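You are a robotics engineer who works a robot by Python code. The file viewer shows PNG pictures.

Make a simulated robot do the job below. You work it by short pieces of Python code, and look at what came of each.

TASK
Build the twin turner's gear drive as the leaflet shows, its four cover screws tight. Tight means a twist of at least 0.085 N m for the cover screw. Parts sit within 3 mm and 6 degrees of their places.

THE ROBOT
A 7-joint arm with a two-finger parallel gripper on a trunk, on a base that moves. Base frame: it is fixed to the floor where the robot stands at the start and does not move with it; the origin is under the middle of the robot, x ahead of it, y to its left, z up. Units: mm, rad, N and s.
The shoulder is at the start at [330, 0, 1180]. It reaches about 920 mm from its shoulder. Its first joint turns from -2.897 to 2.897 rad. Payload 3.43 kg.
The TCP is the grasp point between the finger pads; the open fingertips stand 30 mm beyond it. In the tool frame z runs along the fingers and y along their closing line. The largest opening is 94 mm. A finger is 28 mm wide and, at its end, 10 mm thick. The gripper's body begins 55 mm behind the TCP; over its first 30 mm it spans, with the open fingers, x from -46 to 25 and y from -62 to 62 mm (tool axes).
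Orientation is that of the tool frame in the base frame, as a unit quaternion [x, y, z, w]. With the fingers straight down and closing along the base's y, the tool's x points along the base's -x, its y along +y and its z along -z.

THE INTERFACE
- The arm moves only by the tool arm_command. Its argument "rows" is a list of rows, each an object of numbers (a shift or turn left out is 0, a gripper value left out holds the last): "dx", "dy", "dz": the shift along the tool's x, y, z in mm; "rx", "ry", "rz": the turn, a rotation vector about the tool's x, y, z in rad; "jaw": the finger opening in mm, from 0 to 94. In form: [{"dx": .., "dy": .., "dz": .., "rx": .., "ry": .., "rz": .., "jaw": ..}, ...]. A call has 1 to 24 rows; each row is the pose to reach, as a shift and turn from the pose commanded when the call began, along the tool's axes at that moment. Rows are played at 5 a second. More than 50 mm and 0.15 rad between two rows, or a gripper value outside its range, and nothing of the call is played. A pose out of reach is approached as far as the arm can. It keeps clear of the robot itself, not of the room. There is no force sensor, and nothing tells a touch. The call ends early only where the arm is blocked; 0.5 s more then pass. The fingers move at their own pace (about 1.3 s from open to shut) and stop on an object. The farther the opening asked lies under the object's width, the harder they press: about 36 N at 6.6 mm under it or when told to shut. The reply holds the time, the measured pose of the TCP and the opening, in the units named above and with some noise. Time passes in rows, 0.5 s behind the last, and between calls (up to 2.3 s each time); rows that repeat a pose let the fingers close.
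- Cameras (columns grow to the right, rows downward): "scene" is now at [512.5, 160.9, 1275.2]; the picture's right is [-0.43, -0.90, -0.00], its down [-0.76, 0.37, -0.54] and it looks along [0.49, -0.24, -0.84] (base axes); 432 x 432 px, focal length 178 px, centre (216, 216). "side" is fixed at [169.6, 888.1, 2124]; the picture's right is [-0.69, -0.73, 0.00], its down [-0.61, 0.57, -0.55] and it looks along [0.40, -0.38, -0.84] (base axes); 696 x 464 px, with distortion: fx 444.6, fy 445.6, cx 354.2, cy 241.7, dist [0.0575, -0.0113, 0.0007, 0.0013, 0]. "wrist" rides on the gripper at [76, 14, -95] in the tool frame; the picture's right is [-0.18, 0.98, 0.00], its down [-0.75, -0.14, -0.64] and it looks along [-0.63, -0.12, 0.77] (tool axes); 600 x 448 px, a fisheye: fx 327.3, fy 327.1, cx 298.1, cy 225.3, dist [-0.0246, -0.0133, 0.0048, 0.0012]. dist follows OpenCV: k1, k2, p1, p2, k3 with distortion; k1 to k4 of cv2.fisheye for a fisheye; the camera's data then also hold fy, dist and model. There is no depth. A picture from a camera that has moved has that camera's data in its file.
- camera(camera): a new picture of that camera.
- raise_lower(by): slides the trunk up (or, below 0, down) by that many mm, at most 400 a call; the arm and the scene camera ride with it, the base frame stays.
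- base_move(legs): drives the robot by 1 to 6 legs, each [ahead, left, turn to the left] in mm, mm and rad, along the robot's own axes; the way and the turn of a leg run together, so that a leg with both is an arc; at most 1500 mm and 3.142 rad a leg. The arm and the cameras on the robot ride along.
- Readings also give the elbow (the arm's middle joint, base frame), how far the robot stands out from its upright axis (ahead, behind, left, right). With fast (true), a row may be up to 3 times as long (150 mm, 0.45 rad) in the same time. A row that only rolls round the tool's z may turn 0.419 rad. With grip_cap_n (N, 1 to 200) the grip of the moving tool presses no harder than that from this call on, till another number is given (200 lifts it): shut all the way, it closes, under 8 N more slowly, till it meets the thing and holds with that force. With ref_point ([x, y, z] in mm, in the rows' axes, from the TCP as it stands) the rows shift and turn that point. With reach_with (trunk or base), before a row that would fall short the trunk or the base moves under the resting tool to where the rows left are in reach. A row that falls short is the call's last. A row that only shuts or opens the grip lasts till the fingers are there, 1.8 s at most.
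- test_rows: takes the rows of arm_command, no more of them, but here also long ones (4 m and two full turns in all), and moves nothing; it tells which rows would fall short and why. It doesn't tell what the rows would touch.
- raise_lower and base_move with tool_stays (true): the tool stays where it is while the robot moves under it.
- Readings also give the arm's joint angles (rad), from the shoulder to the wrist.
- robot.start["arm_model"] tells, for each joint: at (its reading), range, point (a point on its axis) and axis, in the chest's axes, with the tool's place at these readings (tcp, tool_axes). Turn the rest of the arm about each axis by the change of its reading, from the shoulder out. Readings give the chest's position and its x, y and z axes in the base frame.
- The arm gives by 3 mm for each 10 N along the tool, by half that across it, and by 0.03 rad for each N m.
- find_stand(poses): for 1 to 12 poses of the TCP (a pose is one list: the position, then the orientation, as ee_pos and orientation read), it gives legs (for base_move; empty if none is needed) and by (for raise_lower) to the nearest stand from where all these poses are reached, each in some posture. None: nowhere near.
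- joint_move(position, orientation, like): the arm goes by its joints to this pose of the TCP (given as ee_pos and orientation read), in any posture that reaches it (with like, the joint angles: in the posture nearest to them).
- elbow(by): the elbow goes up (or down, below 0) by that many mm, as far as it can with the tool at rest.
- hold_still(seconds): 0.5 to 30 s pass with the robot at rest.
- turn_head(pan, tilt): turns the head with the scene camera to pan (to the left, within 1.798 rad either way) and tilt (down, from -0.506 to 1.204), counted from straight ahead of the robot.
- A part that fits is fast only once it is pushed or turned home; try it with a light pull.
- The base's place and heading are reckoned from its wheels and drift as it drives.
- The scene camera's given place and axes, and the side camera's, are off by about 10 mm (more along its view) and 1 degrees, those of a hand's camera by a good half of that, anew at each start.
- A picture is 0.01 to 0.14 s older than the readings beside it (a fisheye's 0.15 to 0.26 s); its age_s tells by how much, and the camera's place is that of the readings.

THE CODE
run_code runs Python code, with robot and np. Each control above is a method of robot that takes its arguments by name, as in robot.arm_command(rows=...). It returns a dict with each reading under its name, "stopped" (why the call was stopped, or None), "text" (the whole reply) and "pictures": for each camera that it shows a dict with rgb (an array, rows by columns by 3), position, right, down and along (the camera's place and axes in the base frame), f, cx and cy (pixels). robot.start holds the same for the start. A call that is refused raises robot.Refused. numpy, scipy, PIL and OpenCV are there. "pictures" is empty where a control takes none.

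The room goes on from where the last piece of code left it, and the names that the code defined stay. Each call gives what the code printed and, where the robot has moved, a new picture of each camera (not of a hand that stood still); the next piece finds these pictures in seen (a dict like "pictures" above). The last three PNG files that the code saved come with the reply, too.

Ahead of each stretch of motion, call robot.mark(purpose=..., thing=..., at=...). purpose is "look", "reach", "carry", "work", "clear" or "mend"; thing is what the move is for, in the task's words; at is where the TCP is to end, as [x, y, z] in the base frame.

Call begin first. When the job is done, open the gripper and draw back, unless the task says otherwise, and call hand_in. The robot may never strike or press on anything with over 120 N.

Request:
begin()

```text
The code runs in /workdir/runs/start0.
time: 0.0
ee_pos: [444.9, -481.0, 1086.6]
orientation: [-0.001, 1.0, 0.001, 0.0]
grip_width: 94.1
joint angles: [2.115, 1.45, -1.143, 1.974, 1.627, -2.011, -0.154]
elbow: [165.1, -334.3, 1149.5]
trunk travel left (down, up): [-375.0, 235.0]
robot x, y, heading: [1.9, 1.6, -0.0]
stands out: [552.0, 450.0, 290.0, 543.0]
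chest position: [330.1, -1.2, 1179.2]
chest axes: [[1.0, 0.0, -0.0001], [0.0, 1.0, 0.0001], [0.0001, -0.0001, 1.0]]
head pan, tilt: [-0.45, 0.997]
at 0 s; pictures: scene, wrist, side
```

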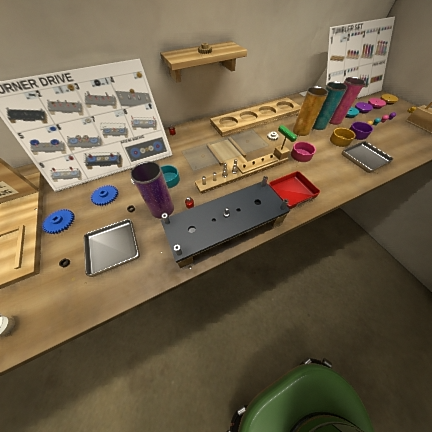

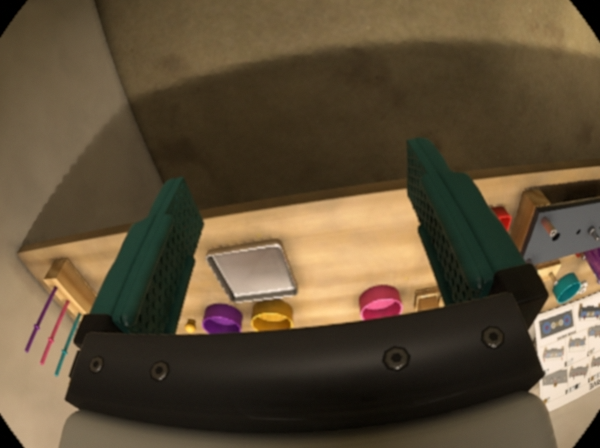

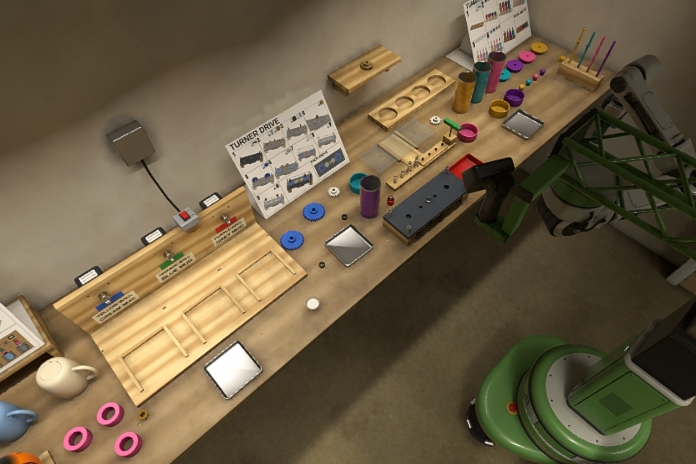

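```python
import numpy as np, cv2
from PIL import Image
print(robot.start.keys())
for k,v in robot.start.items():
    if k not in('pictures',): print(k, v)
for c,p in robot.start['pictures'].items():
    print(c, {k:(v if k!='rgb' else v.shape) for k,v in p.items()})
def crop(p,x0,y0,x1,y1,s=4,name='c.png',interp=cv2.INTER_CUBIC):
    im=p['rgb'] if isinstance(p,dict) else p
    c=cv2.resize(np.ascontiguousarray(im[y0:y1,x0:x1]),None,fx=s,fy=s,interpolation=interp)
    Image.fromarray(c).save(name)
P0=robot.start['pictures']
crop(P0['scene'],0,50,180,200,7,'a.png')
crop(P0['side'],215,80,355,225,8,'b.png')
crop(P0['scene'],130,90,330,280,6,'c.png')
```

```text
dict_keys(['stopped', 'text', 'time', 'ee_pos', 'orientation', 'grip_width', 'joint angles', 'elbow', 'trunk travel left (down, up)', 'robot x, y, heading', 'stands out', 'chest position', 'chest axes', 'head pan, tilt', 'pictures', 'arm_model'])
stopped None
text time: 0.0
ee_pos: [444.9, -481.0, 1086.6]
orientation: [-0.001, 1.0, 0.001, 0.0]
grip_width: 94.1
joint angles: [2.115, 1.45, -1.143, 1.974, 1.627, -2.011, -0.154]
elbow: [165.1, -334.3, 1149.5]
trunk travel left (down, up): [-375.0, 235.0]
robot x, y, heading: [1.9, 1.6, -0.0]
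stands out: [552.0, 450.0, 290.0, 543.0]
chest position: [330.1, -1.2, 1179.2]
chest axes: [[1.0, 0.0, -0.0001], [0.0, 1.0, 0.0001], [0.0001, -0.0001, 1.0]]
head pan, tilt: [-0.45, 0.997]
time 0.0
ee_pos [444.9, -481.0, 1086.6]
orientation [-0.001, 1.0, 0.001, 0.0]
grip_width 94.1
joint angles [2.115, 1.45, -1.143, 1.974, 1.627, -2.011, -0.154]
elbow [165.1, -334.3, 1149.5]
trunk travel left (down, up) [-375.0, 235.0]
robot x, y, heading [1.9, 1.6, -0.0]
stands out [552.0, 450.0, 290.0, 543.0]
chest position [330.1, -1.2, 1179.2]
chest axes [[1.0, 0.0, -0.0001], [0.0, 1.0, 0.0001], [0.0001, -0.0001, 1.0]]
head pan, tilt [-0.45, 0.997]
arm_model {'at': [2.11569, 1.45054, -1.14406, 1.97449, 1.62734, -2.00992, -0.15446], 'range': [[-2.86234, 2.86234], [-1.15192, 2.16421], [-2.56563, 2.56563], [0.03491, 2.56563], [-2.86234, 2.86234], [-2.00713, 2.00713], [-3.00197, 3.00197]], 'point': [[-0.1, 0.1, 100.2], [-0.1, 0.1, 0.2], [-57.4, -94.4, -13.1], [-162.7, -334.2, -28.9], [-75.2, -385.7, 17.8], [114.9, -480.7, 112.9], [114.9, -480.7, 42.9]], 'axis': [[0.0001, -0.0001, -1.0], [-0.8552, 0.5183, -0.0001], [-0.5145, -0.849, -0.12], [-0.4107, 0.1212, 0.9037], [0.8943, -0.1393, 0.4251], [-0.1539, -0.9881, -0.0001], [-0.0001, 0.0001, -1.0]], 'slides': [False, False, False, False, False, False, False], 'tcp': [114.9, -480.7, -92.1], 'tool_axes': [[-1.0, 0.0001, 0.0001], [0.0001, 1.0, 0.0001], [-0.0001, 0.0001, -1.0]]}
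scene {'position': array([ 512.5,  160.9, 1275.2]), 'right': array([-4.350e-01, -9.004e-01, -1.000e-04]), 'down': array([-0.7557,  0.3651, -0.5437]), 'along': array([ 0.4896, -0.2365, -0.8393]), 'f': 177.5, 'cx': 216.0, 'cy': 216.0, 'age_s': 0.042, 'rgb': (432, 432, 3)}
wrist {'position': array([ 369.2, -469.1, 1181.4]), 'right': array([0.184 , 0.9829, 0.0016]), 'down': array([ 0.7536, -0.1421,  0.6417]), 'along': array([ 0.6309, -0.1168, -0.767 ]), 'f': 327.3, 'cx': 298.1, 'cy': 225.3, 'fy': 327.1, 'dist': array([-0.0246, -0.0133,  0.0048,  0.0012]), 'model': 'fisheye', 'age_s': 0.252, 'rgb': (448, 600, 3)}
side {'position': array([ 169.6,  888.1, 2124. ]), 'right': array([-0.6856, -0.728 ,  0.    ]), 'down': array([-0.6081,  0.5727, -0.5498]), 'along': array([ 0.4002, -0.377 , -0.8353]), 'f': 444.6, 'cx': 354.2, 'cy': 241.7, 'fy': 445.6, 'dist': array([ 0.0575, -0.0113,  0.0007,  0.0013,  0.    ]), 'model': 'radial', 'age_s': 0.037, 'rgb': (464, 696, 3)}
at 0 s; pictures: a.png, b.png, c.png
```

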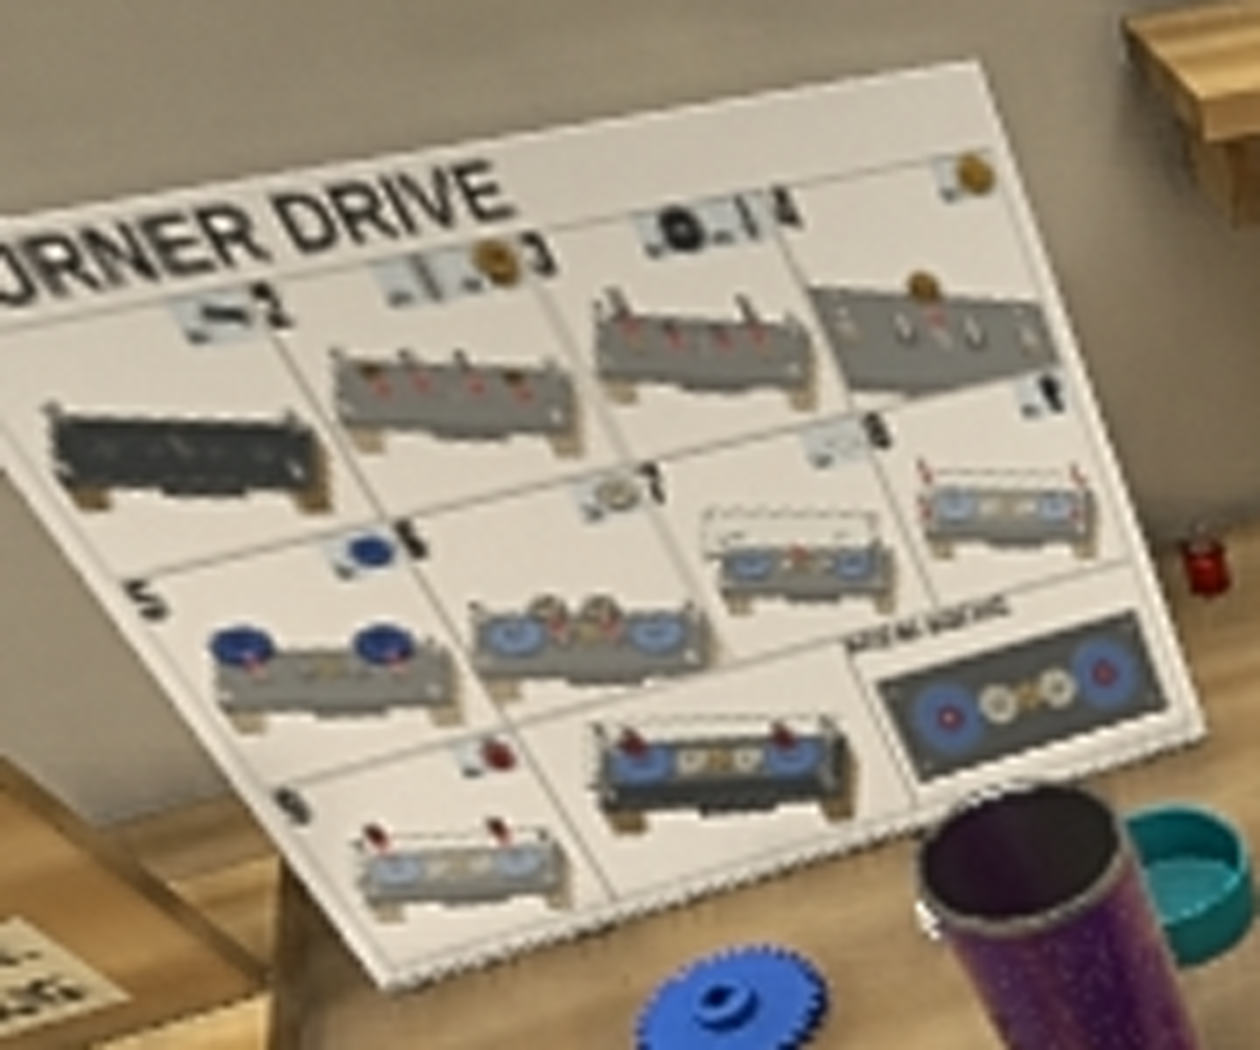

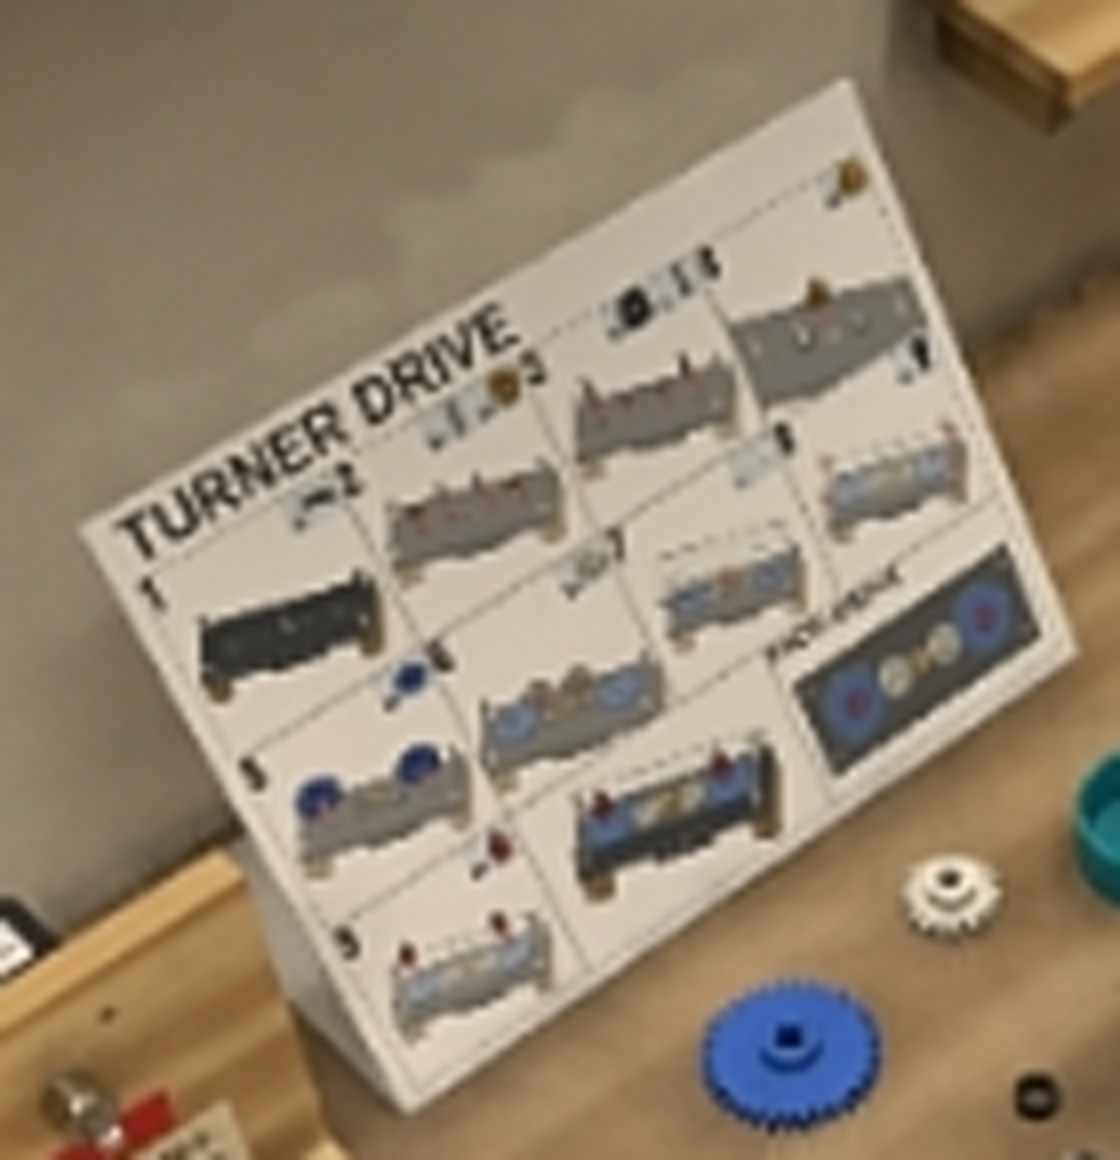

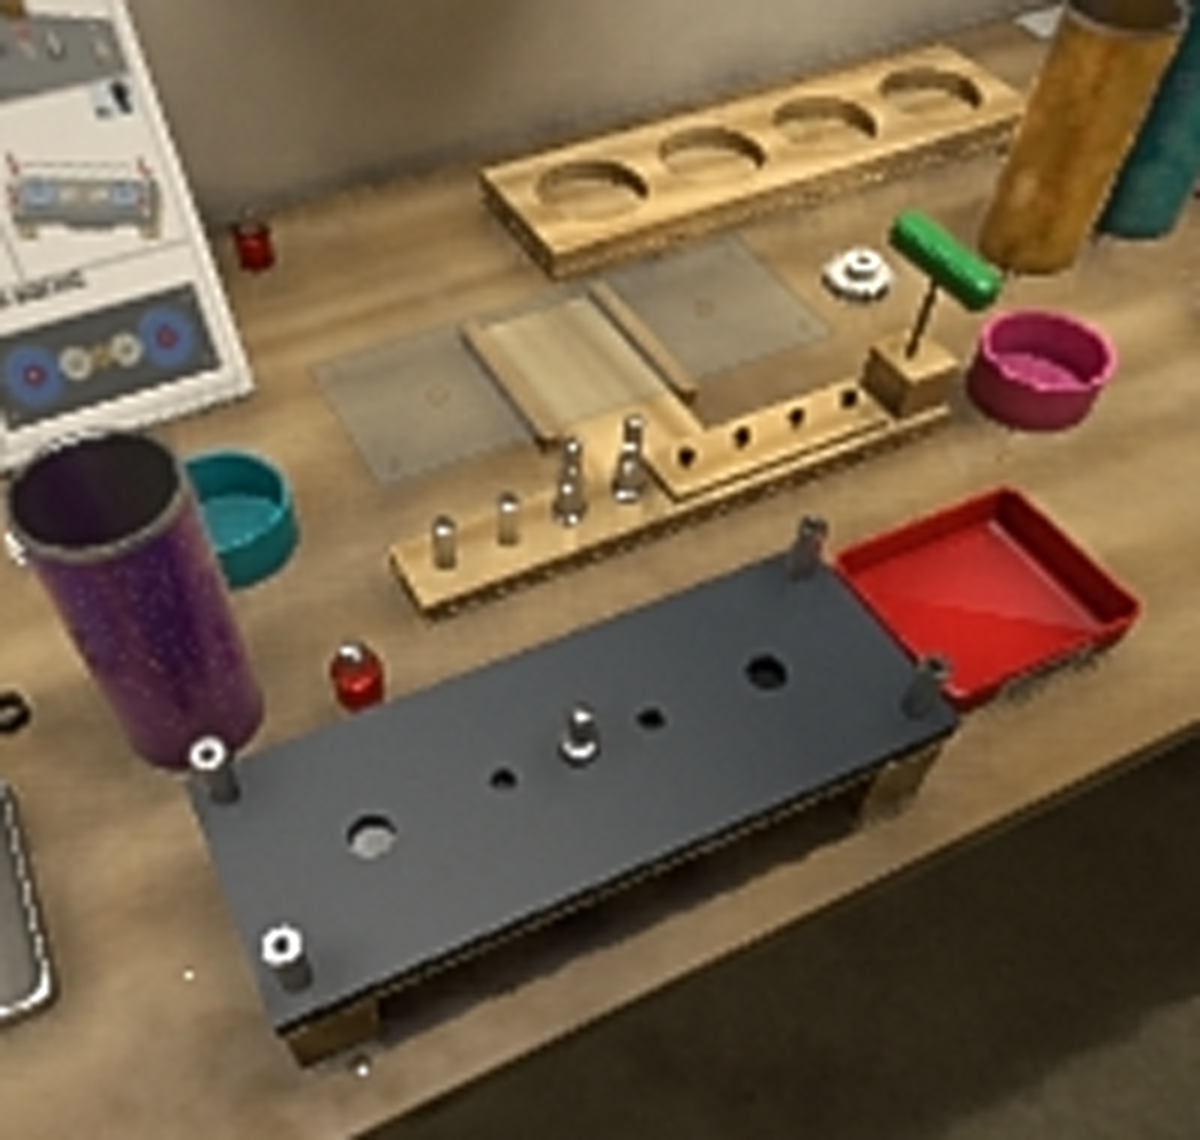

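```python
import time
def avg(cam,n=8):
    ims=[];p=None
    for i in range(n):
        r=robot.camera(camera=cam); p=r['pictures'][cam]; ims.append(p['rgb'].astype(np.float32))
    q=dict(p); q['rgb']=np.clip(np.mean(ims,0),0,255).astype(np.uint8); q['ims']=ims
    return q
t=time.time()
S0=avg('side',8); C0=avg('scene',8)
print(time.time()-t, robot.camera(camera='side')['text'])
print(np.std(S0['ims'],0).mean(), np.std(C0['ims'],0).mean())
crop(S0,340,20,640,260,5,'a.png')
crop(S0,0,260,300,464,5,'b.png')
crop(S0,260,140,480,320,7,'c.png')
```

```text
6.743433952331543 taken
0.68850416 0.71269745
at 0 s; pictures: a.png, b.png, c.png
```

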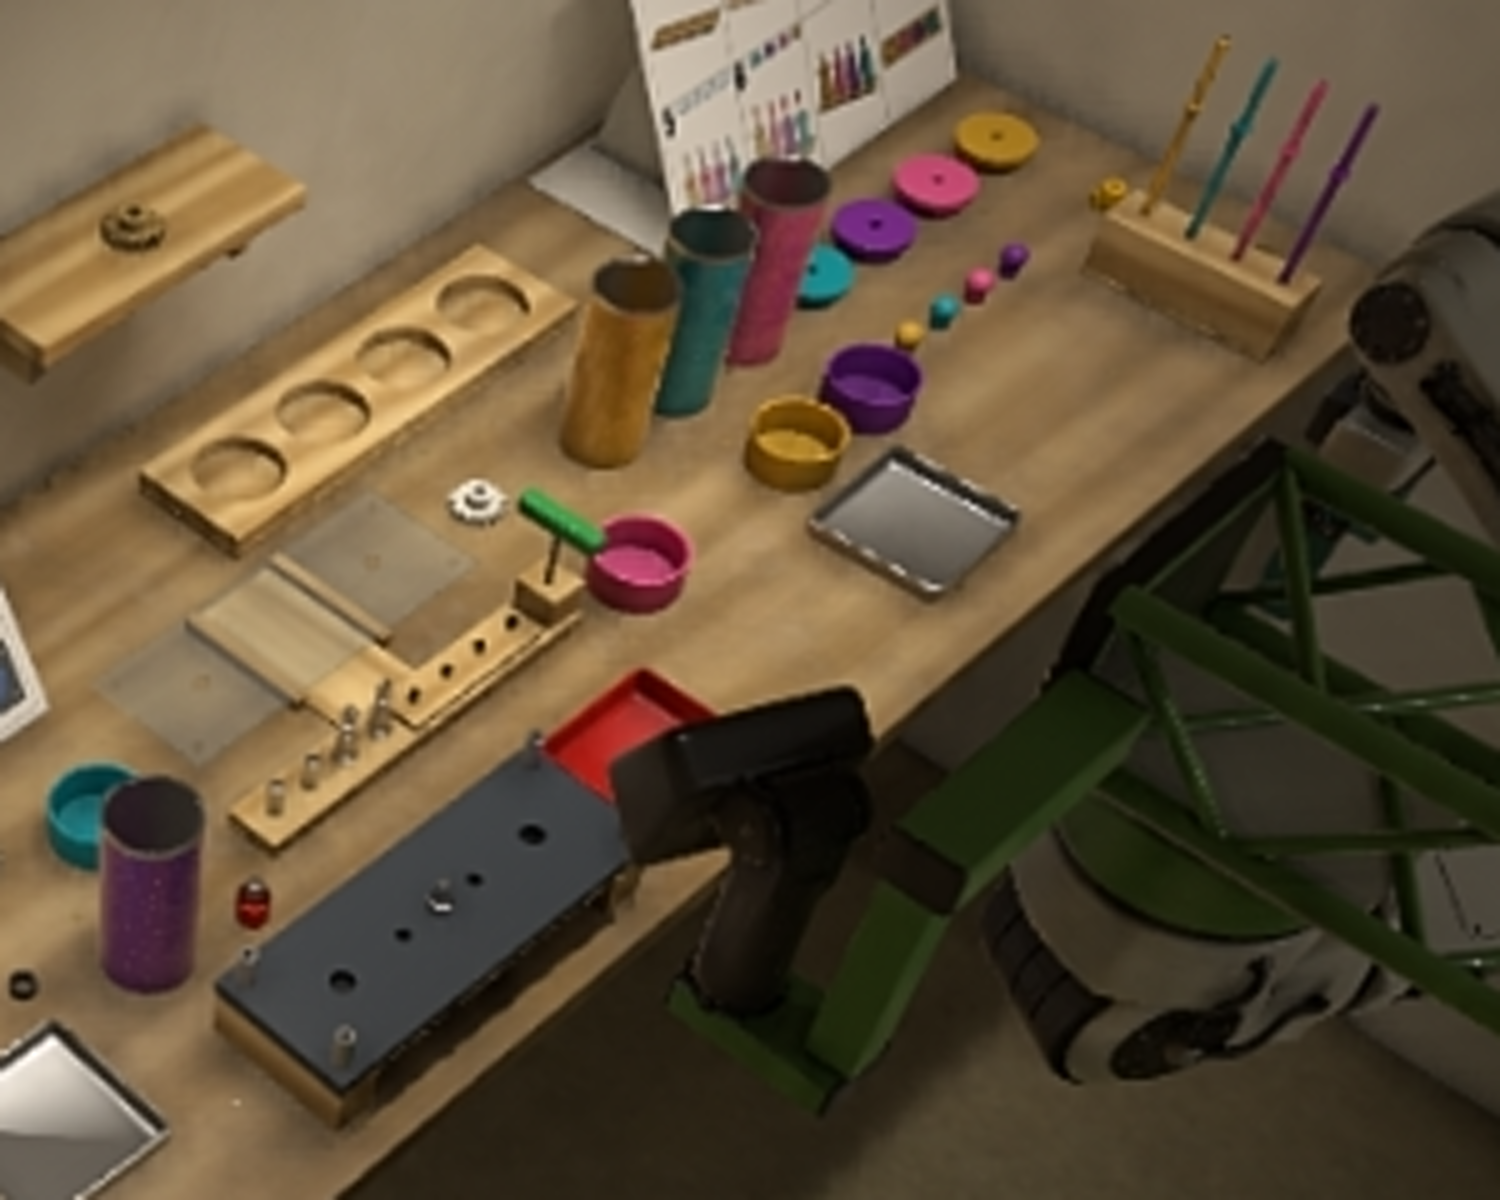

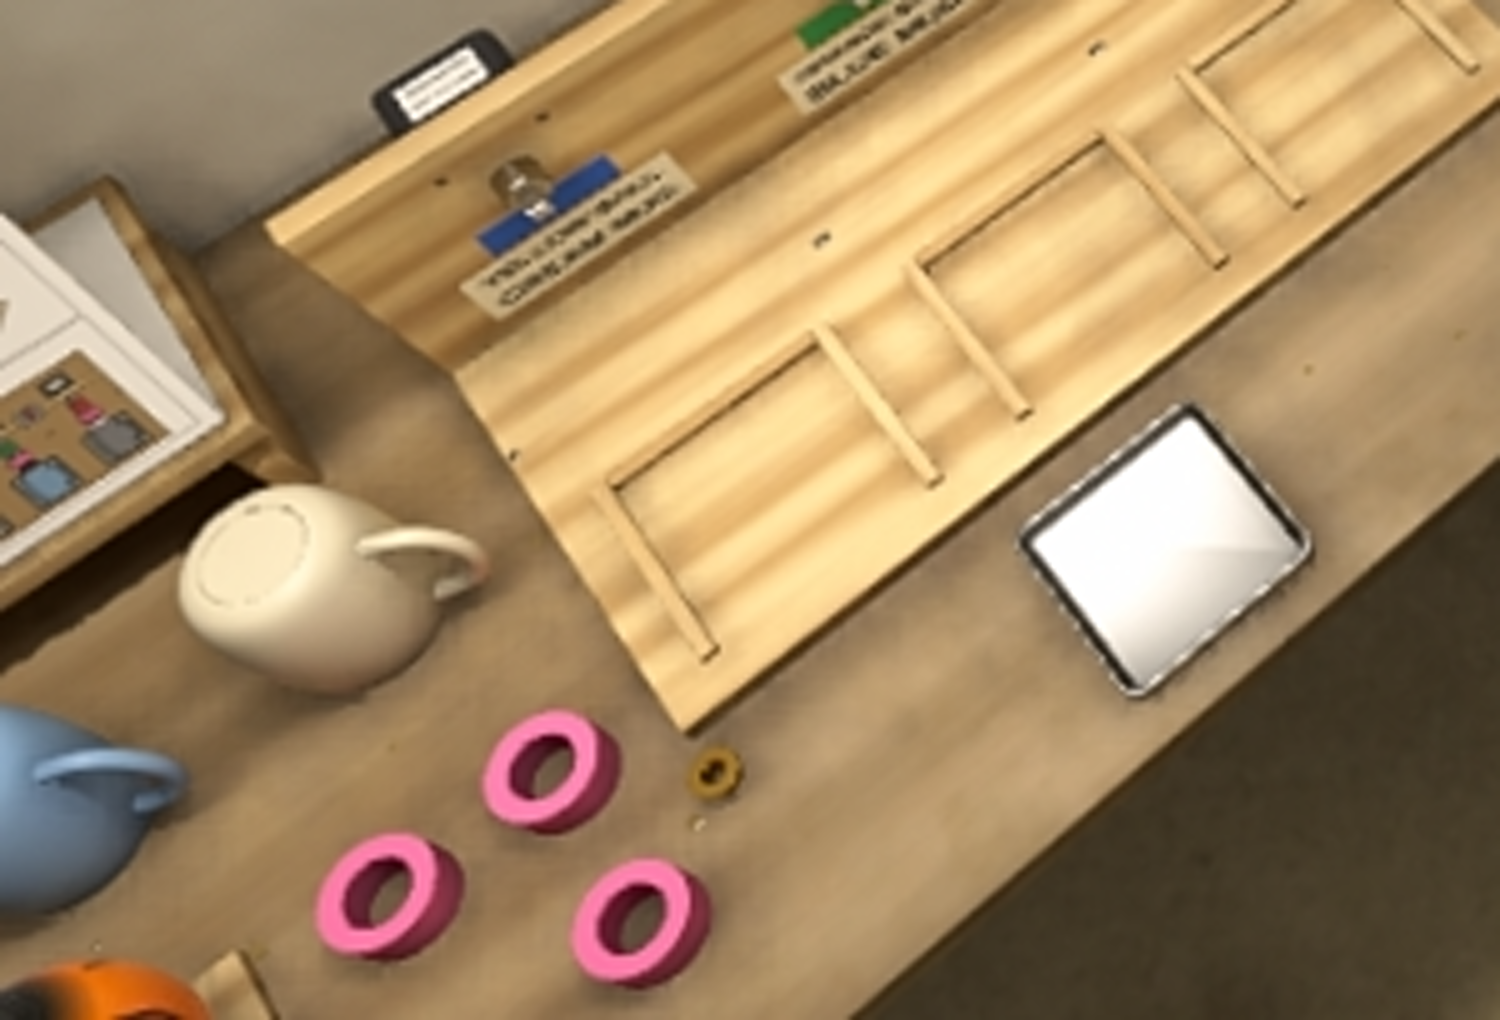

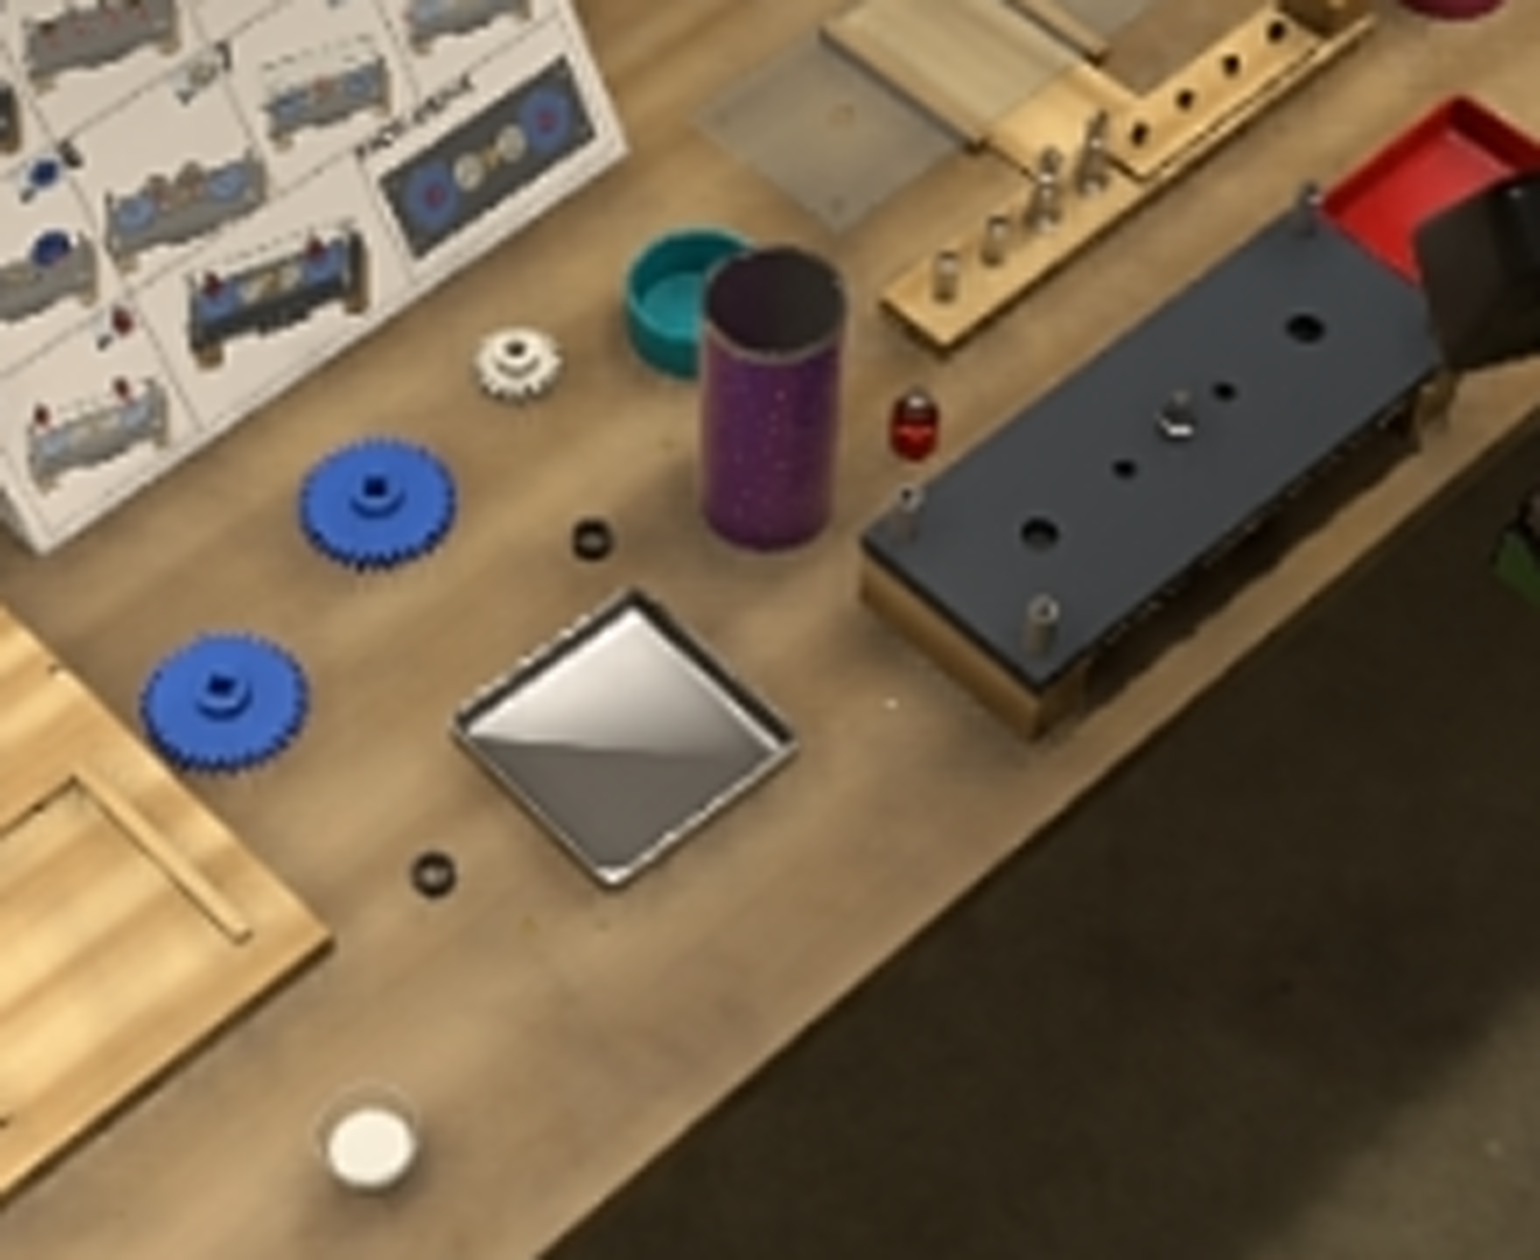

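```python
lib = r'''
import numpy as np, cv2
from PIL import Image
from scipy.spatial.transform import Rotation as Rot
from scipy.optimize import least_squares
np.set_printoptions(precision=2,suppress=True,linewidth=160)
def camR(p):
    R=np.array([p['right'],p['down'],p['along']],float)
    U,_,Vt=np.linalg.svd(R); return U@Vt
def proj(p,X):
    X=np.atleast_2d(np.array(X,float)); Y=(X-np.array(p['position']))@camR(p).T
    fx=p['f']; fy=p.get('fy',fx); m=p.get('model')
    if m=='fisheye':
        r=np.hypot(Y[:,0],Y[:,1]); th=np.arctan2(r,Y[:,2]); k=p['dist']
        td=th*(1+k[0]*th**2+k[1]*th**4+k[2]*th**6+k[3]*th**8); s=td/np.maximum(r,1e-9)
        x=Y[:,0]*s; y=Y[:,1]*s
    else:
        x=Y[:,0]/Y[:,2]; y=Y[:,1]/Y[:,2]
        if m=='radial':
            k1,k2,p1,p2,k3=p['dist']; r2=x*x+y*y; s=1+k1*r2+k2*r2**2+k3*r2**3
            x,y=x*s+2*p1*x*y+p2*(r2+2*x*x), y*s+p1*(r2+2*y*y)+2*p2*x*y
    return np.c_[fx*x+p['cx'],fy*y+p['cy']]
def ray(p,uv):
    uv=np.atleast_2d(np.array(uv,float)); fx=p['f']; fy=p.get('fy',fx); m=p.get('model')
    x=(uv[:,0]-p['cx'])/fx; y=(uv[:,1]-p['cy'])/fy
    if m=='fisheye':
        k=p['dist']; td=np.hypot(x,y); th=td.copy()
        for i in range(15): th=td/(1+k[0]*th**2+k[1]*th**4+k[2]*th**6+k[3]*th**8)
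        s=np.sin(th)/np.maximum(td,1e-12); d=np.c_[x*s,y*s,np.cos(th)]
    else:
        if m=='radial':
            k1,k2,p1,p2,k3=p['dist']; x0,y0=x.copy(),y.copy()
            for i in range(15):
                r2=x*x+y*y; s=1+k1*r2+k2*r2**2+k3*r2**3
                x,y=(x0-2*p1*x*y-p2*(r2+2*x*x))/s,(y0-p1*(r2+2*y*y)-2*p2*x*y)/s
        d=np.c_[x,y,np.ones_like(x)]; d/=np.linalg.norm(d,axis=1)[:,None]
    return d@camR(p)
def onz(p,uv,z):
    d=ray(p,uv); o=np.array(p['position']); t=(z-o[2])/d[:,2]; X=o+d*t[:,None]
    return X[0] if len(X)==1 else X
def tri(*obs):
    A=np.zeros((3,3)); b=np.zeros(3)
    for p,uv in obs:
        d=ray(p,uv)[0]; M=np.eye(3)-np.outer(d,d); A+=M; b+=M@np.array(p['position'])
    X=np.linalg.solve(A,b)
    res=[np.linalg.norm(np.cross(X-np.array(p['position']),ray(p,uv)[0])) for p,uv in obs]
    return X,np.array(res)
def crop(p,x0,y0,x1,y1,s=4,name='c.png',grid=0,pts=None,gain=1.0,gamma=1.0,ret=False):
    im=p['rgb'] if isinstance(p,dict) else p
    x0=int(max(0,x0));y0=int(max(0,y0));x1=int(min(im.shape[1],x1));y1=int(min(im.shape[0],y1))
    c=cv2.resize(np.ascontiguousarray(im[y0:y1,x0:x1]),None,fx=s,fy=s,interpolation=cv2.INTER_CUBIC)
    if gain!=1 or gamma!=1: c=np.clip(255*(c/255.*gain)**gamma,0,255).astype(np.uint8)
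    if grid:
        for x in range(-(-x0//grid)*grid,x1,grid):
            X=int((x-x0+.5)*s); cv2.line(c,(X,0),(X,10),(255,255,0),1); cv2.putText(c,str(x),(X-12,22),0,.42,(255,255,0),1)
        for y in range(-(-y0//grid)*grid,y1,grid):
            Y=int((y-y0+.5)*s); cv2.line(c,(0,Y),(10,Y),(255,255,0),1); cv2.putText(c,str(y),(12,Y+4),0,.42,(255,255,0),1)
    if pts is not None:
        for u,v in np.atleast_2d(pts):
            cv2.circle(c,(int(round((u-x0+.5)*s-.5)),int(round((v-y0+.5)*s-.5))),1,(255,0,255),-1)
    if ret: return c
    Image.fromarray(c).save(name)
def unc(u,v,x0,y0,s): return ((u+.5)/s-.5+x0,(v+.5)/s-.5+y0)
'''
open('lib.py','w').write(lib); exec(lib)
sc=lambda u,v: unc(u,v,130,90,6)
sa=lambda u,v: unc(u,v,340,20,5)
s3=lambda u,v: unc(u,v,260,140,7)
pairs={'holeL':(sc(371,835),s3(1040,534)),'holeR':(sc(766,672),s3(1305,328)),'pinL':(sc(502,778),s3(1125,468)),'pinR':(sc(651,718),s3(1225,390)),
'postNL':(sc(282,945),s3(1043,608)),'postFL':(sc(207,753),s3(907,497)),'white':(sc(862,260),sa(479,491)),'screw1':(sc(686,455),sa(414,695)),'screw4':(sc(850,398),sa(512,622)),
'pin1':(sc(443,525),s3(947,260)),'red':(sc(351,655),s3(917,400)),'keyL':(sc(905,228),sa(527,499)),'keyR':(sc(990,292),sa(598,542)),'tumb':(sc(98,492),s3(773,303)),
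'boardcorner':(sc(425,612),s3(945,348)),'coverL':(sc(437,396),sa(203,685)),'coverR':(sc(705,307),sa(373,562)),
'pinion':((205,46),sa(134,212)),'blue1':((103,192),s3(375,486)),'blue2':((57,218),s3(222,686)),'sp1':((131,208.5),s3(592,540)),'sp2':((64.5,262.5),s3(434,874)),'bushR':((392,114),sa(1112,187))}
for k,(a,b) in pairs.items():
    X,r=tri((C0,a),(S0,b)); print(k,X,r)
```

```text
holeL [713.62 126.64 902.88] [7.96 7.96]
holeR [677.31 -14.64 972.53] [6.52 6.52]
pinL [708.43  72.32 913.46] [8.64 8.64]
pinR [696.36  15.44 935.96] [7.95 7.95]
postNL [673.87 171.94 924.48] [8.11 8.11]
postFL [759.54 173.37 930.6 ] [7.35 7.35]
white [ 962.02 -293.53  903.61] [7.67 7.67]
screw1 [838.36 -85.63 924.39] [0.53 0.53]
screw4 [ 830.29 -176.99  935.85] [4.56 4.56]
pin1 [860.74  34.08 905.19] [3.83 3.83]
red [818.87  99.12 885.78] [5.4 5.4]
keyL [ 883.77 -239.16  978.8 ] [8.03 8.03]
keyR [ 816.97 -236.72  983.47] [8.86 8.86]
tumb [850.8  174.   991.09] [3.93 3.93]
boardcorner [839.71  54.71 872.1 ] [5.17 5.17]
coverL [981.58 -13.72 880.23] [1.66 1.66]
coverR [ 967.05 -181.86  900.23] [3.45 3.45]
pinion [1204.66 -141.28 1101.57] [7.32 7.32]
blue1 [988.72 321.3  849.99] [4.5 4.5]
blue2 [951.27 454.41 842.61] [5.07 5.07]
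sp1 [893.83 257.77 840.23] [6.04 6.04]
sp2 [805.53 444.75 829.91] [6.48 6.48]
bushR [  968.49 -1221.49   740.78] [49.29 49.29]
at 0 s; pictures: none, as the robot has not moved
```

```python
r=robot.camera(camera='wrist'); print({k:v for k,v in r.items() if k!='pictures'})
for i in range(5):
    p=robot.camera(camera='wrist')['pictures']['wrist']; print(repr(p['position']),np.round(p['along'],5).tolist(),np.round(p['right'],5).tolist(),p['age_s'])
W0=avg('wrist',6)
crop(W0,470,160,600,420,5,'a.png',grid=20)
crop(W0,160,130,460,350,4,'b.png',grid=20)
print([m for m in dir(robot) if not m.startswith('_')])
```

```text
{'stopped': None, 'text': 'taken', 'taken': ''}
array([ 369.2, -469.1, 1181.4]) [0.6309, -0.1168, -0.767] [0.184, 0.9829, 0.0016] 0.252
array([ 369.2, -469.1, 1181.4]) [0.6309, -0.1168, -0.767] [0.184, 0.9829, 0.0016] 0.252
array([ 369.2, -469.1, 1181.4]) [0.6309, -0.1168, -0.767] [0.184, 0.9829, 0.0016] 0.252
array([ 369.2, -469.1, 1181.4]) [0.6309, -0.1168, -0.767] [0.184, 0.9829, 0.0016] 0.252
array([ 369.2, -469.1, 1181.4]) [0.6309, -0.1168, -0.767] [0.184, 0.9829, 0.0016] 0.252
['Refused', 'start']
at 0 s; pictures: a.png, b.png
```

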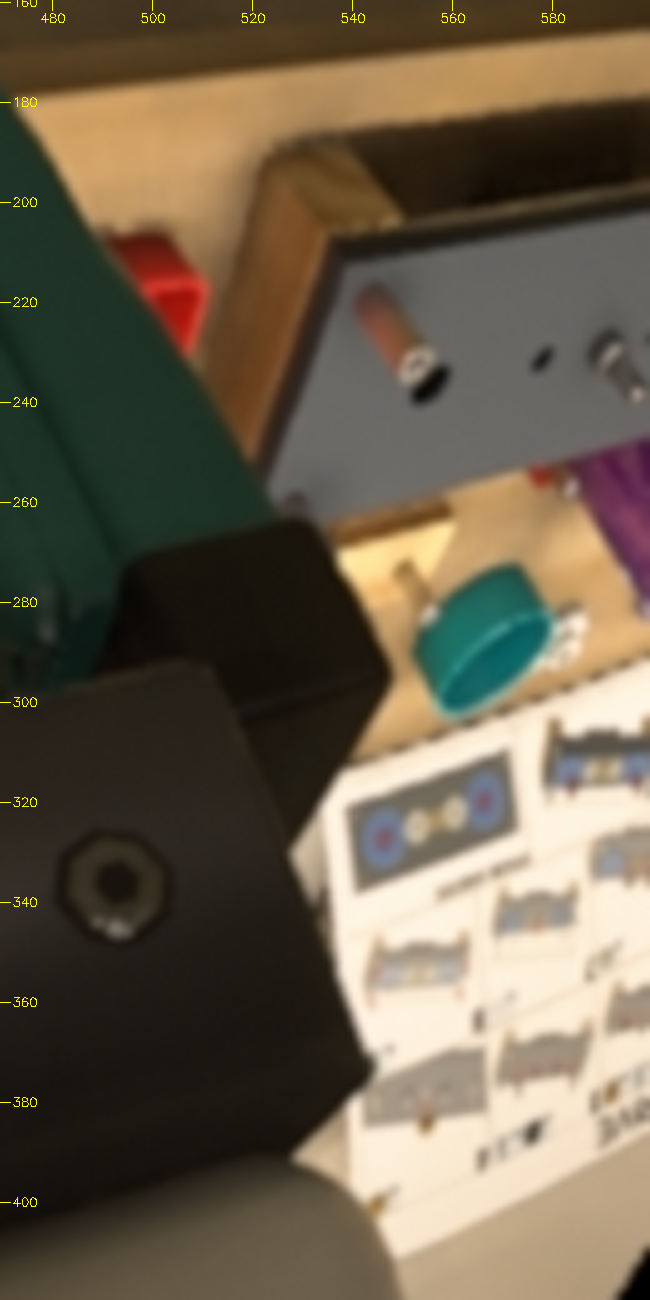

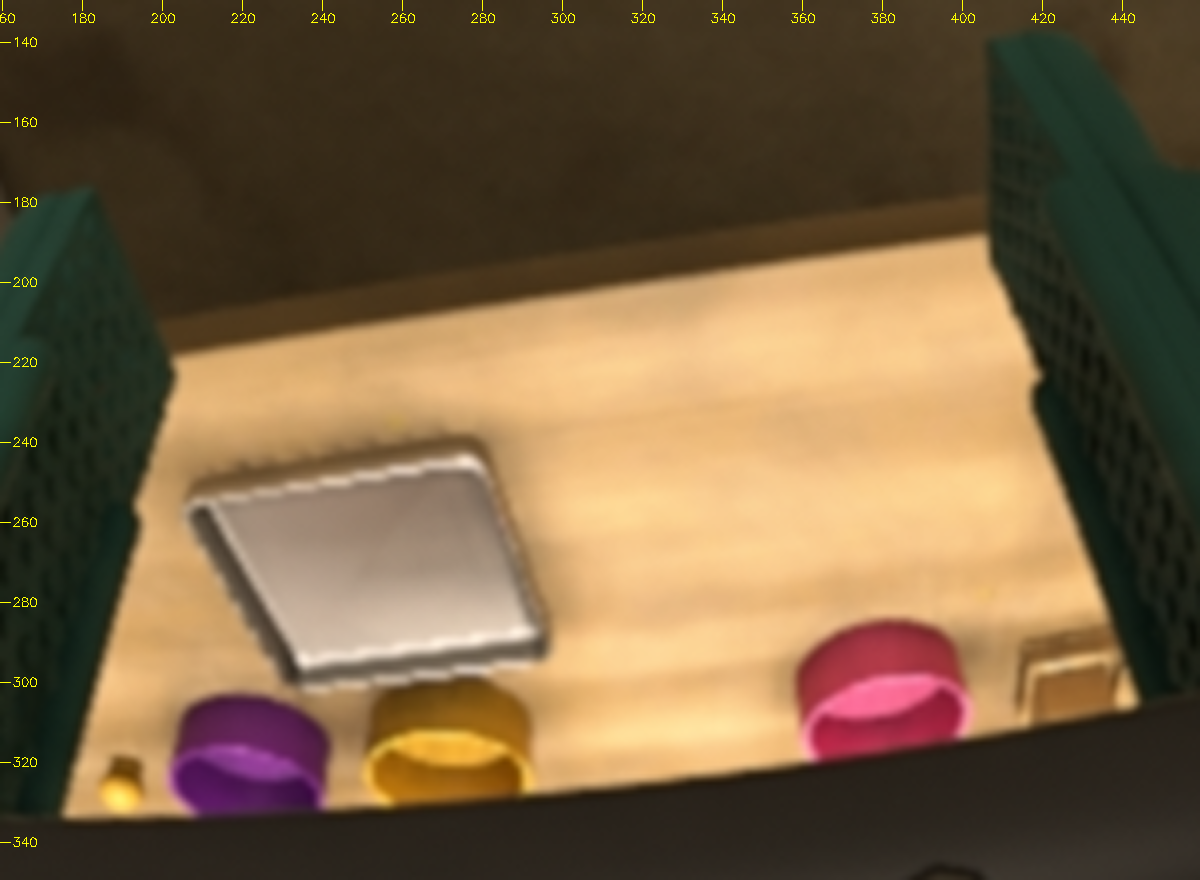

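```python
wa=lambda u,v: unc(u,v,470,160,5)
wb=lambda u,v: unc(u,v,160,130,4)
la=lambda u,v: unc(u,v,0,50,7)
lb=lambda u,v: unc(u,v,215,80,8)
T3={'holeR':(sc(766,672),s3(1305,328),wa(430,387)),'pinR':(sc(651,718),s3(1225,390),wa(542,359)),
'motortop':(sc(581,712),s3(1179,396),wa(637,392)),'postNR':(sc(933,665),None,wa(417,365)),
'plateNR':(sc(960,710),None,wa(338,258)),
'pin1':(sc(443,525),s3(947,260),wa(428,611)),'leafBR':(la(1205,737),lb(1078,655),wa(338,768)),'leafTR':(la(975,62),lb(845,78),wa(400,1255)),
'leafBL':(la(385,992),lb(405,1112),None),
'tealrim':(sc(232,495),None,wa(497,660)),'pinkrim':(sc(1047,348),sa(640,551),wb(887,718)),'yel':((343,133),sa(798,428),wb(450,772)),'topper':(None,sa(908,334),wb(122,793))}
for k,(a,b,c) in T3.items():
    obs=[(p,u) for p,u in ((C0,a),(S0,b),(W0,c)) if u is not None]
    X,r=tri(*obs); print(k,X,r)
for z in (835,850):
    print(z,'edge',onz(C0,[(0,372),(200,273),(432,130)],z),onz(S0,[(170,463),(420,250)],z),onz(W0,[(210,218),(400,188)],z))
    print('bushL',onz(S0,(143,414.5),z+8),'bushR',onz(S0,sa(1112,190),z+8),'red2',onz(C0,sc(254,255),z+8), 'blue',onz(S0,[s3(375,500),s3(222,700)],z+8),'sp',onz(S0,[s3(592,540),s3(434,874)],z+5))
print('leafTL',onz(S0,lb(78,525),1090))
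```

```text
holeR [730.64 -86.96 868.94] [12.42 13.87  3.35]
pinR [730.87 -24.2  869.5 ] [12.47 13.39  3.32]
motortop [732.06  14.09 895.9 ] [11.83 12.56  3.32]
postNR [ 693.86 -132.61  896.98] [3.2 3.2]
plateNR [ 679.48 -151.53  863.39] [6.53 6.53]
pin1 [899.04   5.76 854.68] [14.14 12.88  5.54]
leafBR [1093.39   57.12  821.3 ] [13.97  9.38  6.91]
leafTR [1228.79   64.96 1081.05] [7.56 5.93 7.02]
leafBL [1082.56  468.75  832.95] [2.46 2.46]
tealrim [996.92 109.97 839.8 ] [4.02 4.02]
pinkrim [ 880.89 -405.1   840.96] [17.84 15.03  3.67]
yel [ 883.32 -614.22  841.67] [19.88 16.55  4.55]
topper [ 876.21 -787.35  840.96] [1.03 1.03]
835 edge [[ 631.08  555.35  835.  ]
 [ 636.73  144.38  835.  ]
 [ 761.96 -992.56  835.  ]] [[ 617.53 1118.72  835.  ]
 [ 608.11  165.69  835.  ]] [[ 618.47 -639.76  835.  ]
 [ 616.3  -379.16  835.  ]]
bushL [ 769.23 1109.73  843.  ] bushR [  865.72 -1081.84   843.  ] red2 [1221.36   23.23  843.  ] blue [[981.47 327.15 843.  ]
 [938.95 462.34 843.  ]] sp [[887.55 261.48 840.  ]
 [793.54 450.32 840.  ]]
850 edge [[ 627.04  541.91  850.  ]
 [ 632.5   144.94  850.  ]
 [ 753.46 -953.26  850.  ]] [[ 612.31 1116.04  850.  ]
 [ 603.01  174.1   850.  ]] [[ 607.68 -632.37  850.  ]
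 [ 605.6  -383.06  850.  ]]
bushL [ 762.21 1107.13  858.  ] bushR [  857.57 -1058.77   858.  ] red2 [1196.76   28.    858.  ] blue [[971.97 333.72 858.  ]
 [929.94 467.33 858.  ]] sp [[879.17 268.8  855.  ]
 [786.25 455.44 855.  ]]
leafTL [1222.93  471.56 1090.  ]
at 0 s; pictures: none, as the robot has not moved
```

```python
lib2 = r'''
from scipy.spatial.transform import Slerp
from scipy.interpolate import CubicSpline, PchipInterpolator
import pickle
RDOWN=Rot.from_quat([0,1,0,0])
def ori(yaw=0,tilt=0,roll=0):
    # fingers down; yaw about base z (deg); tilt: fingers lean forward (away from the camera's side)
    return Rot.from_euler('z',yaw,degrees=True)*Rot.from_euler('x',roll,degrees=True)*Rot.from_euler('y',-tilt,degrees=True)*RDOWN
def mkrows(poses,jaws=None,cmd=None):
    p0,R0=cmd or (ST['p'],ST['R']); rows=[]
    for i,(p,R) in enumerate(poses):
        d=R0.inv().apply(np.array(p,float)-p0); r=(R0.inv()*R).as_rotvec()
        row=dict(dx=float(d[0]),dy=float(d[1]),dz=float(d[2]),rx=float(r[0]),ry=float(r[1]),rz=float(r[2]))
        if jaws is not None and jaws[i] is not None: row['jaw']=float(jaws[i])
        rows.append(row)
    return rows
def path(wps,v=40,w=0.12,blend=40,ease=True,start=None):
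    # wps: list of (p,R or None). Corner-rounded polyline, sampled to rows
    p0,R0=start or (ST['p'],ST['R']); P=[np.array(p0,float)]; Rs=[R0]
    for p,R in wps: P.append(np.array(p,float)); Rs.append(R if R is not None else Rs[-1])
    seg=[max(np.linalg.norm(P[i+1]-P[i]),1e-6) for i in range(len(P)-1)]
    def lin(u):
        i=min(int(u),len(P)-2); f=u-i
        return P[i]*(1-f)+P[i+1]*f
    us=np.linspace(0,len(P)-1,200*(len(P)-1)+1); D=[]
    for u in us:
        q=lin(u); k=int(round(u))
        if 0<k<len(P)-1 and blend>0:
            b=min(blend,seg[k-1]*.5,seg[k]*.5); a0=b/seg[k-1]; a1=b/seg[k]
            if k-a0<=u<=k+a1:
                t=.5*(u-k+a0)/a0 if u<k else .5+.5*(u-k)/a1
                q=(1-t)**2*lin(k-a0)+2*t*(1-t)*P[k]+t*t*lin(k+a1)
        D.append(q)
    D=np.array(D); sl=Slerp(np.arange(len(P)),Rot.concatenate(Rs)); RR=sl(us)
    dr=(RR[:-1].inv()*RR[1:]).magnitude()
    ds=np.maximum(np.linalg.norm(np.diff(D,axis=0),axis=1)/v,dr/w)+1e-9; s=np.r_[0,np.cumsum(ds)]; L=s[-1]
    if ease and L>1.2:
        n=int(np.ceil(L+1.0)); wts=np.ones(n); wts[0]=.6; wts[-1]=.4
    else:
        n=max(1,int(np.ceil(L-1e-6))); wts=np.ones(n)
    ss=np.cumsum(wts)/wts.sum()*L; uu=np.interp(ss,s,us); uu[-1]=us[-1]
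    return [(np.array([np.interp(u,us,D[:,k]) for k in range(3)]),sl(u)) for u in uu]
CAM_R0=np.array([[-0.18,0.98,0],[-0.75,-0.14,-0.64],[-0.63,-0.12,0.77]])
def report(r,tag=''):
    e=np.array(r['ee_pos']); Rm=Rot.from_quat(r['orientation'])
    print(tag,'t',r['time'],'ee',e,'ee-cmd',e-ST['p'],'rot err',np.round((Rm*ST['R'].inv()).as_rotvec(),4).tolist(),'jaw',r['grip_width'],'stopped',r['stopped'])
    print('   q',r['joint angles'],'elbow',r['elbow'],'chest',r['chest position'],'base',r['robot x, y, heading'])
def play(poses,jaw=None,jaws=None,quiet=False,**kw):
    if jaws is None: jaws=[jaw]+[None]*(len(poses)-1)
    for a in range(0,len(poses),24):
        ps=poses[a:a+24]; js=jaws[a:a+24]
        r=robot.arm_command(rows=mkrows(ps,js),**kw)
        ST['p'],ST['R']=np.array(ps[-1][0],float),ps[-1][1]
        for j in js:
            if j is not None: ST['jaw']=j
        ST['r']=r
        LOG.append(dict(p=ST['p'].copy(),R=ST['R'],r={k:v for k,v in r.items() if k!='pictures'}))
        if r['stopped'] or 'short' in r['text']:
            print('!!',r['text']); report(r); return r
    if not quiet: report(r)
    return r
def go(*wps,jaw=None,v=40,w=0.12,blend=40,**kw):
    return play(path(list(wps),v=v,w=w,blend=blend),jaw=jaw,**kw)
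def test(*wps,**kw):
    ps=path(list(wps),**kw); print(len(ps),'rows')
    if len(ps)>24: ps=[ps[int(i)] for i in np.linspace(0,len(ps)-1,24)]
    print(robot.test_rows(rows=mkrows(ps))['text'])
def shot(name,n=4,cam='wrist'):
    ims=[]
    for i in range(n):
        p=robot.camera(camera=cam)['pictures'][cam]; ims.append(p['rgb'].astype(np.float32))
    q=dict(p); q['f32']=np.mean(ims,0); q['rgb']=np.clip(q['f32']+.5,0,255).astype(np.uint8)
    q['cp']=ST['p'].copy(); q['cR']=ST['R']; q['r']={k:v for k,v in ST['r'].items() if k!='pictures'}
    V[name]=q; pickle.dump(q,open('v_%s.pkl'%name,'wb')); return q
'''
open('lib2.py','w').write(lib2); exec(lib2)
ST=dict(p=np.array([444.9,-480.8,1087.3]),R=RDOWN,jaw=94,r=robot.start); LOG=[]; V={}
w=shot('w0'); V['c0']=C0; V['s0']=S0
print(ori(0,30).apply([0,0,1]))
test(([690,-10,1050],ori()))
test(([690,-10,1050],ori()),([1000,255,1100],ori(0,30)))
```

```text
[ 0.5   0.   -0.87]
15 rows
every row is in reach
25 rows
every row is in reach
at 0 s; pictures: scene, wrist, side
```

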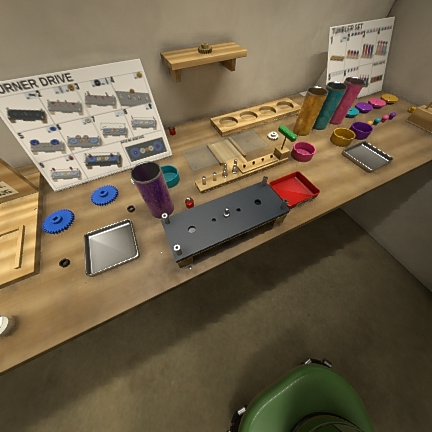

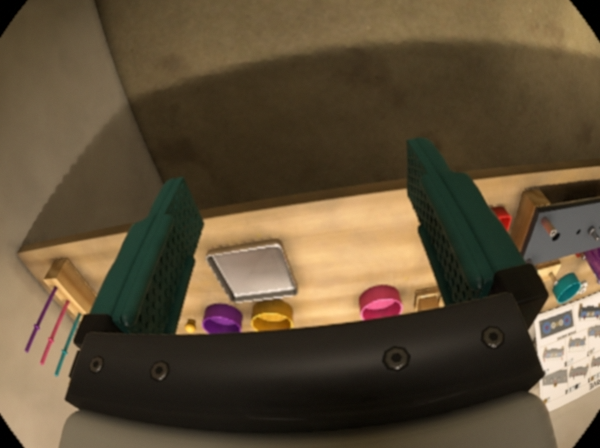

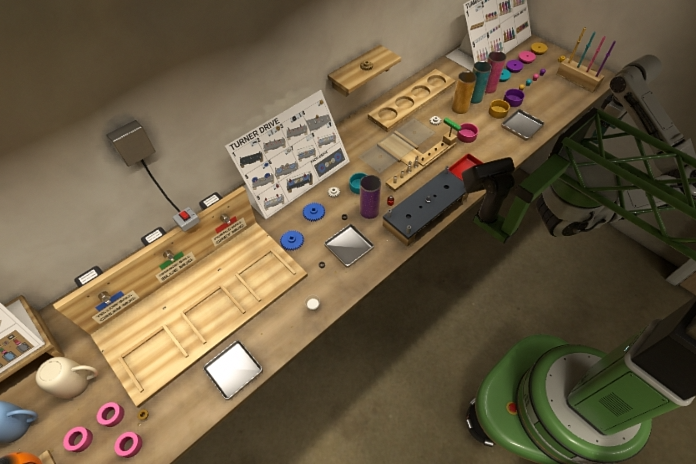

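```python
robot.mark(purpose='look',thing='leaflet, base plate and pins',at=[1000,255,1100])
r=go(([725,0,1030],ori()),v=45)
w=shot('w1'); crop(w,60,20,540,340,3,'a.png',grid=20)
```

```text
t 3.3 ee [ 725.5   -1.4 1029.4] ee-cmd [ 0.5 -1.4 -0.6] rot err [0.0, 0.002, 0.0] jaw 94.1 stopped None
   q [1.038, 1.777, -1.496, 2.361, 1.772, -1.478, 1.321] elbow [546.0, -294.0, 1258.2] chest [330.2, -1.1, 1178.9] base [1.9, 1.6, -0.0]
at 3 s; pictures: scene, wrist, side, a.png
```

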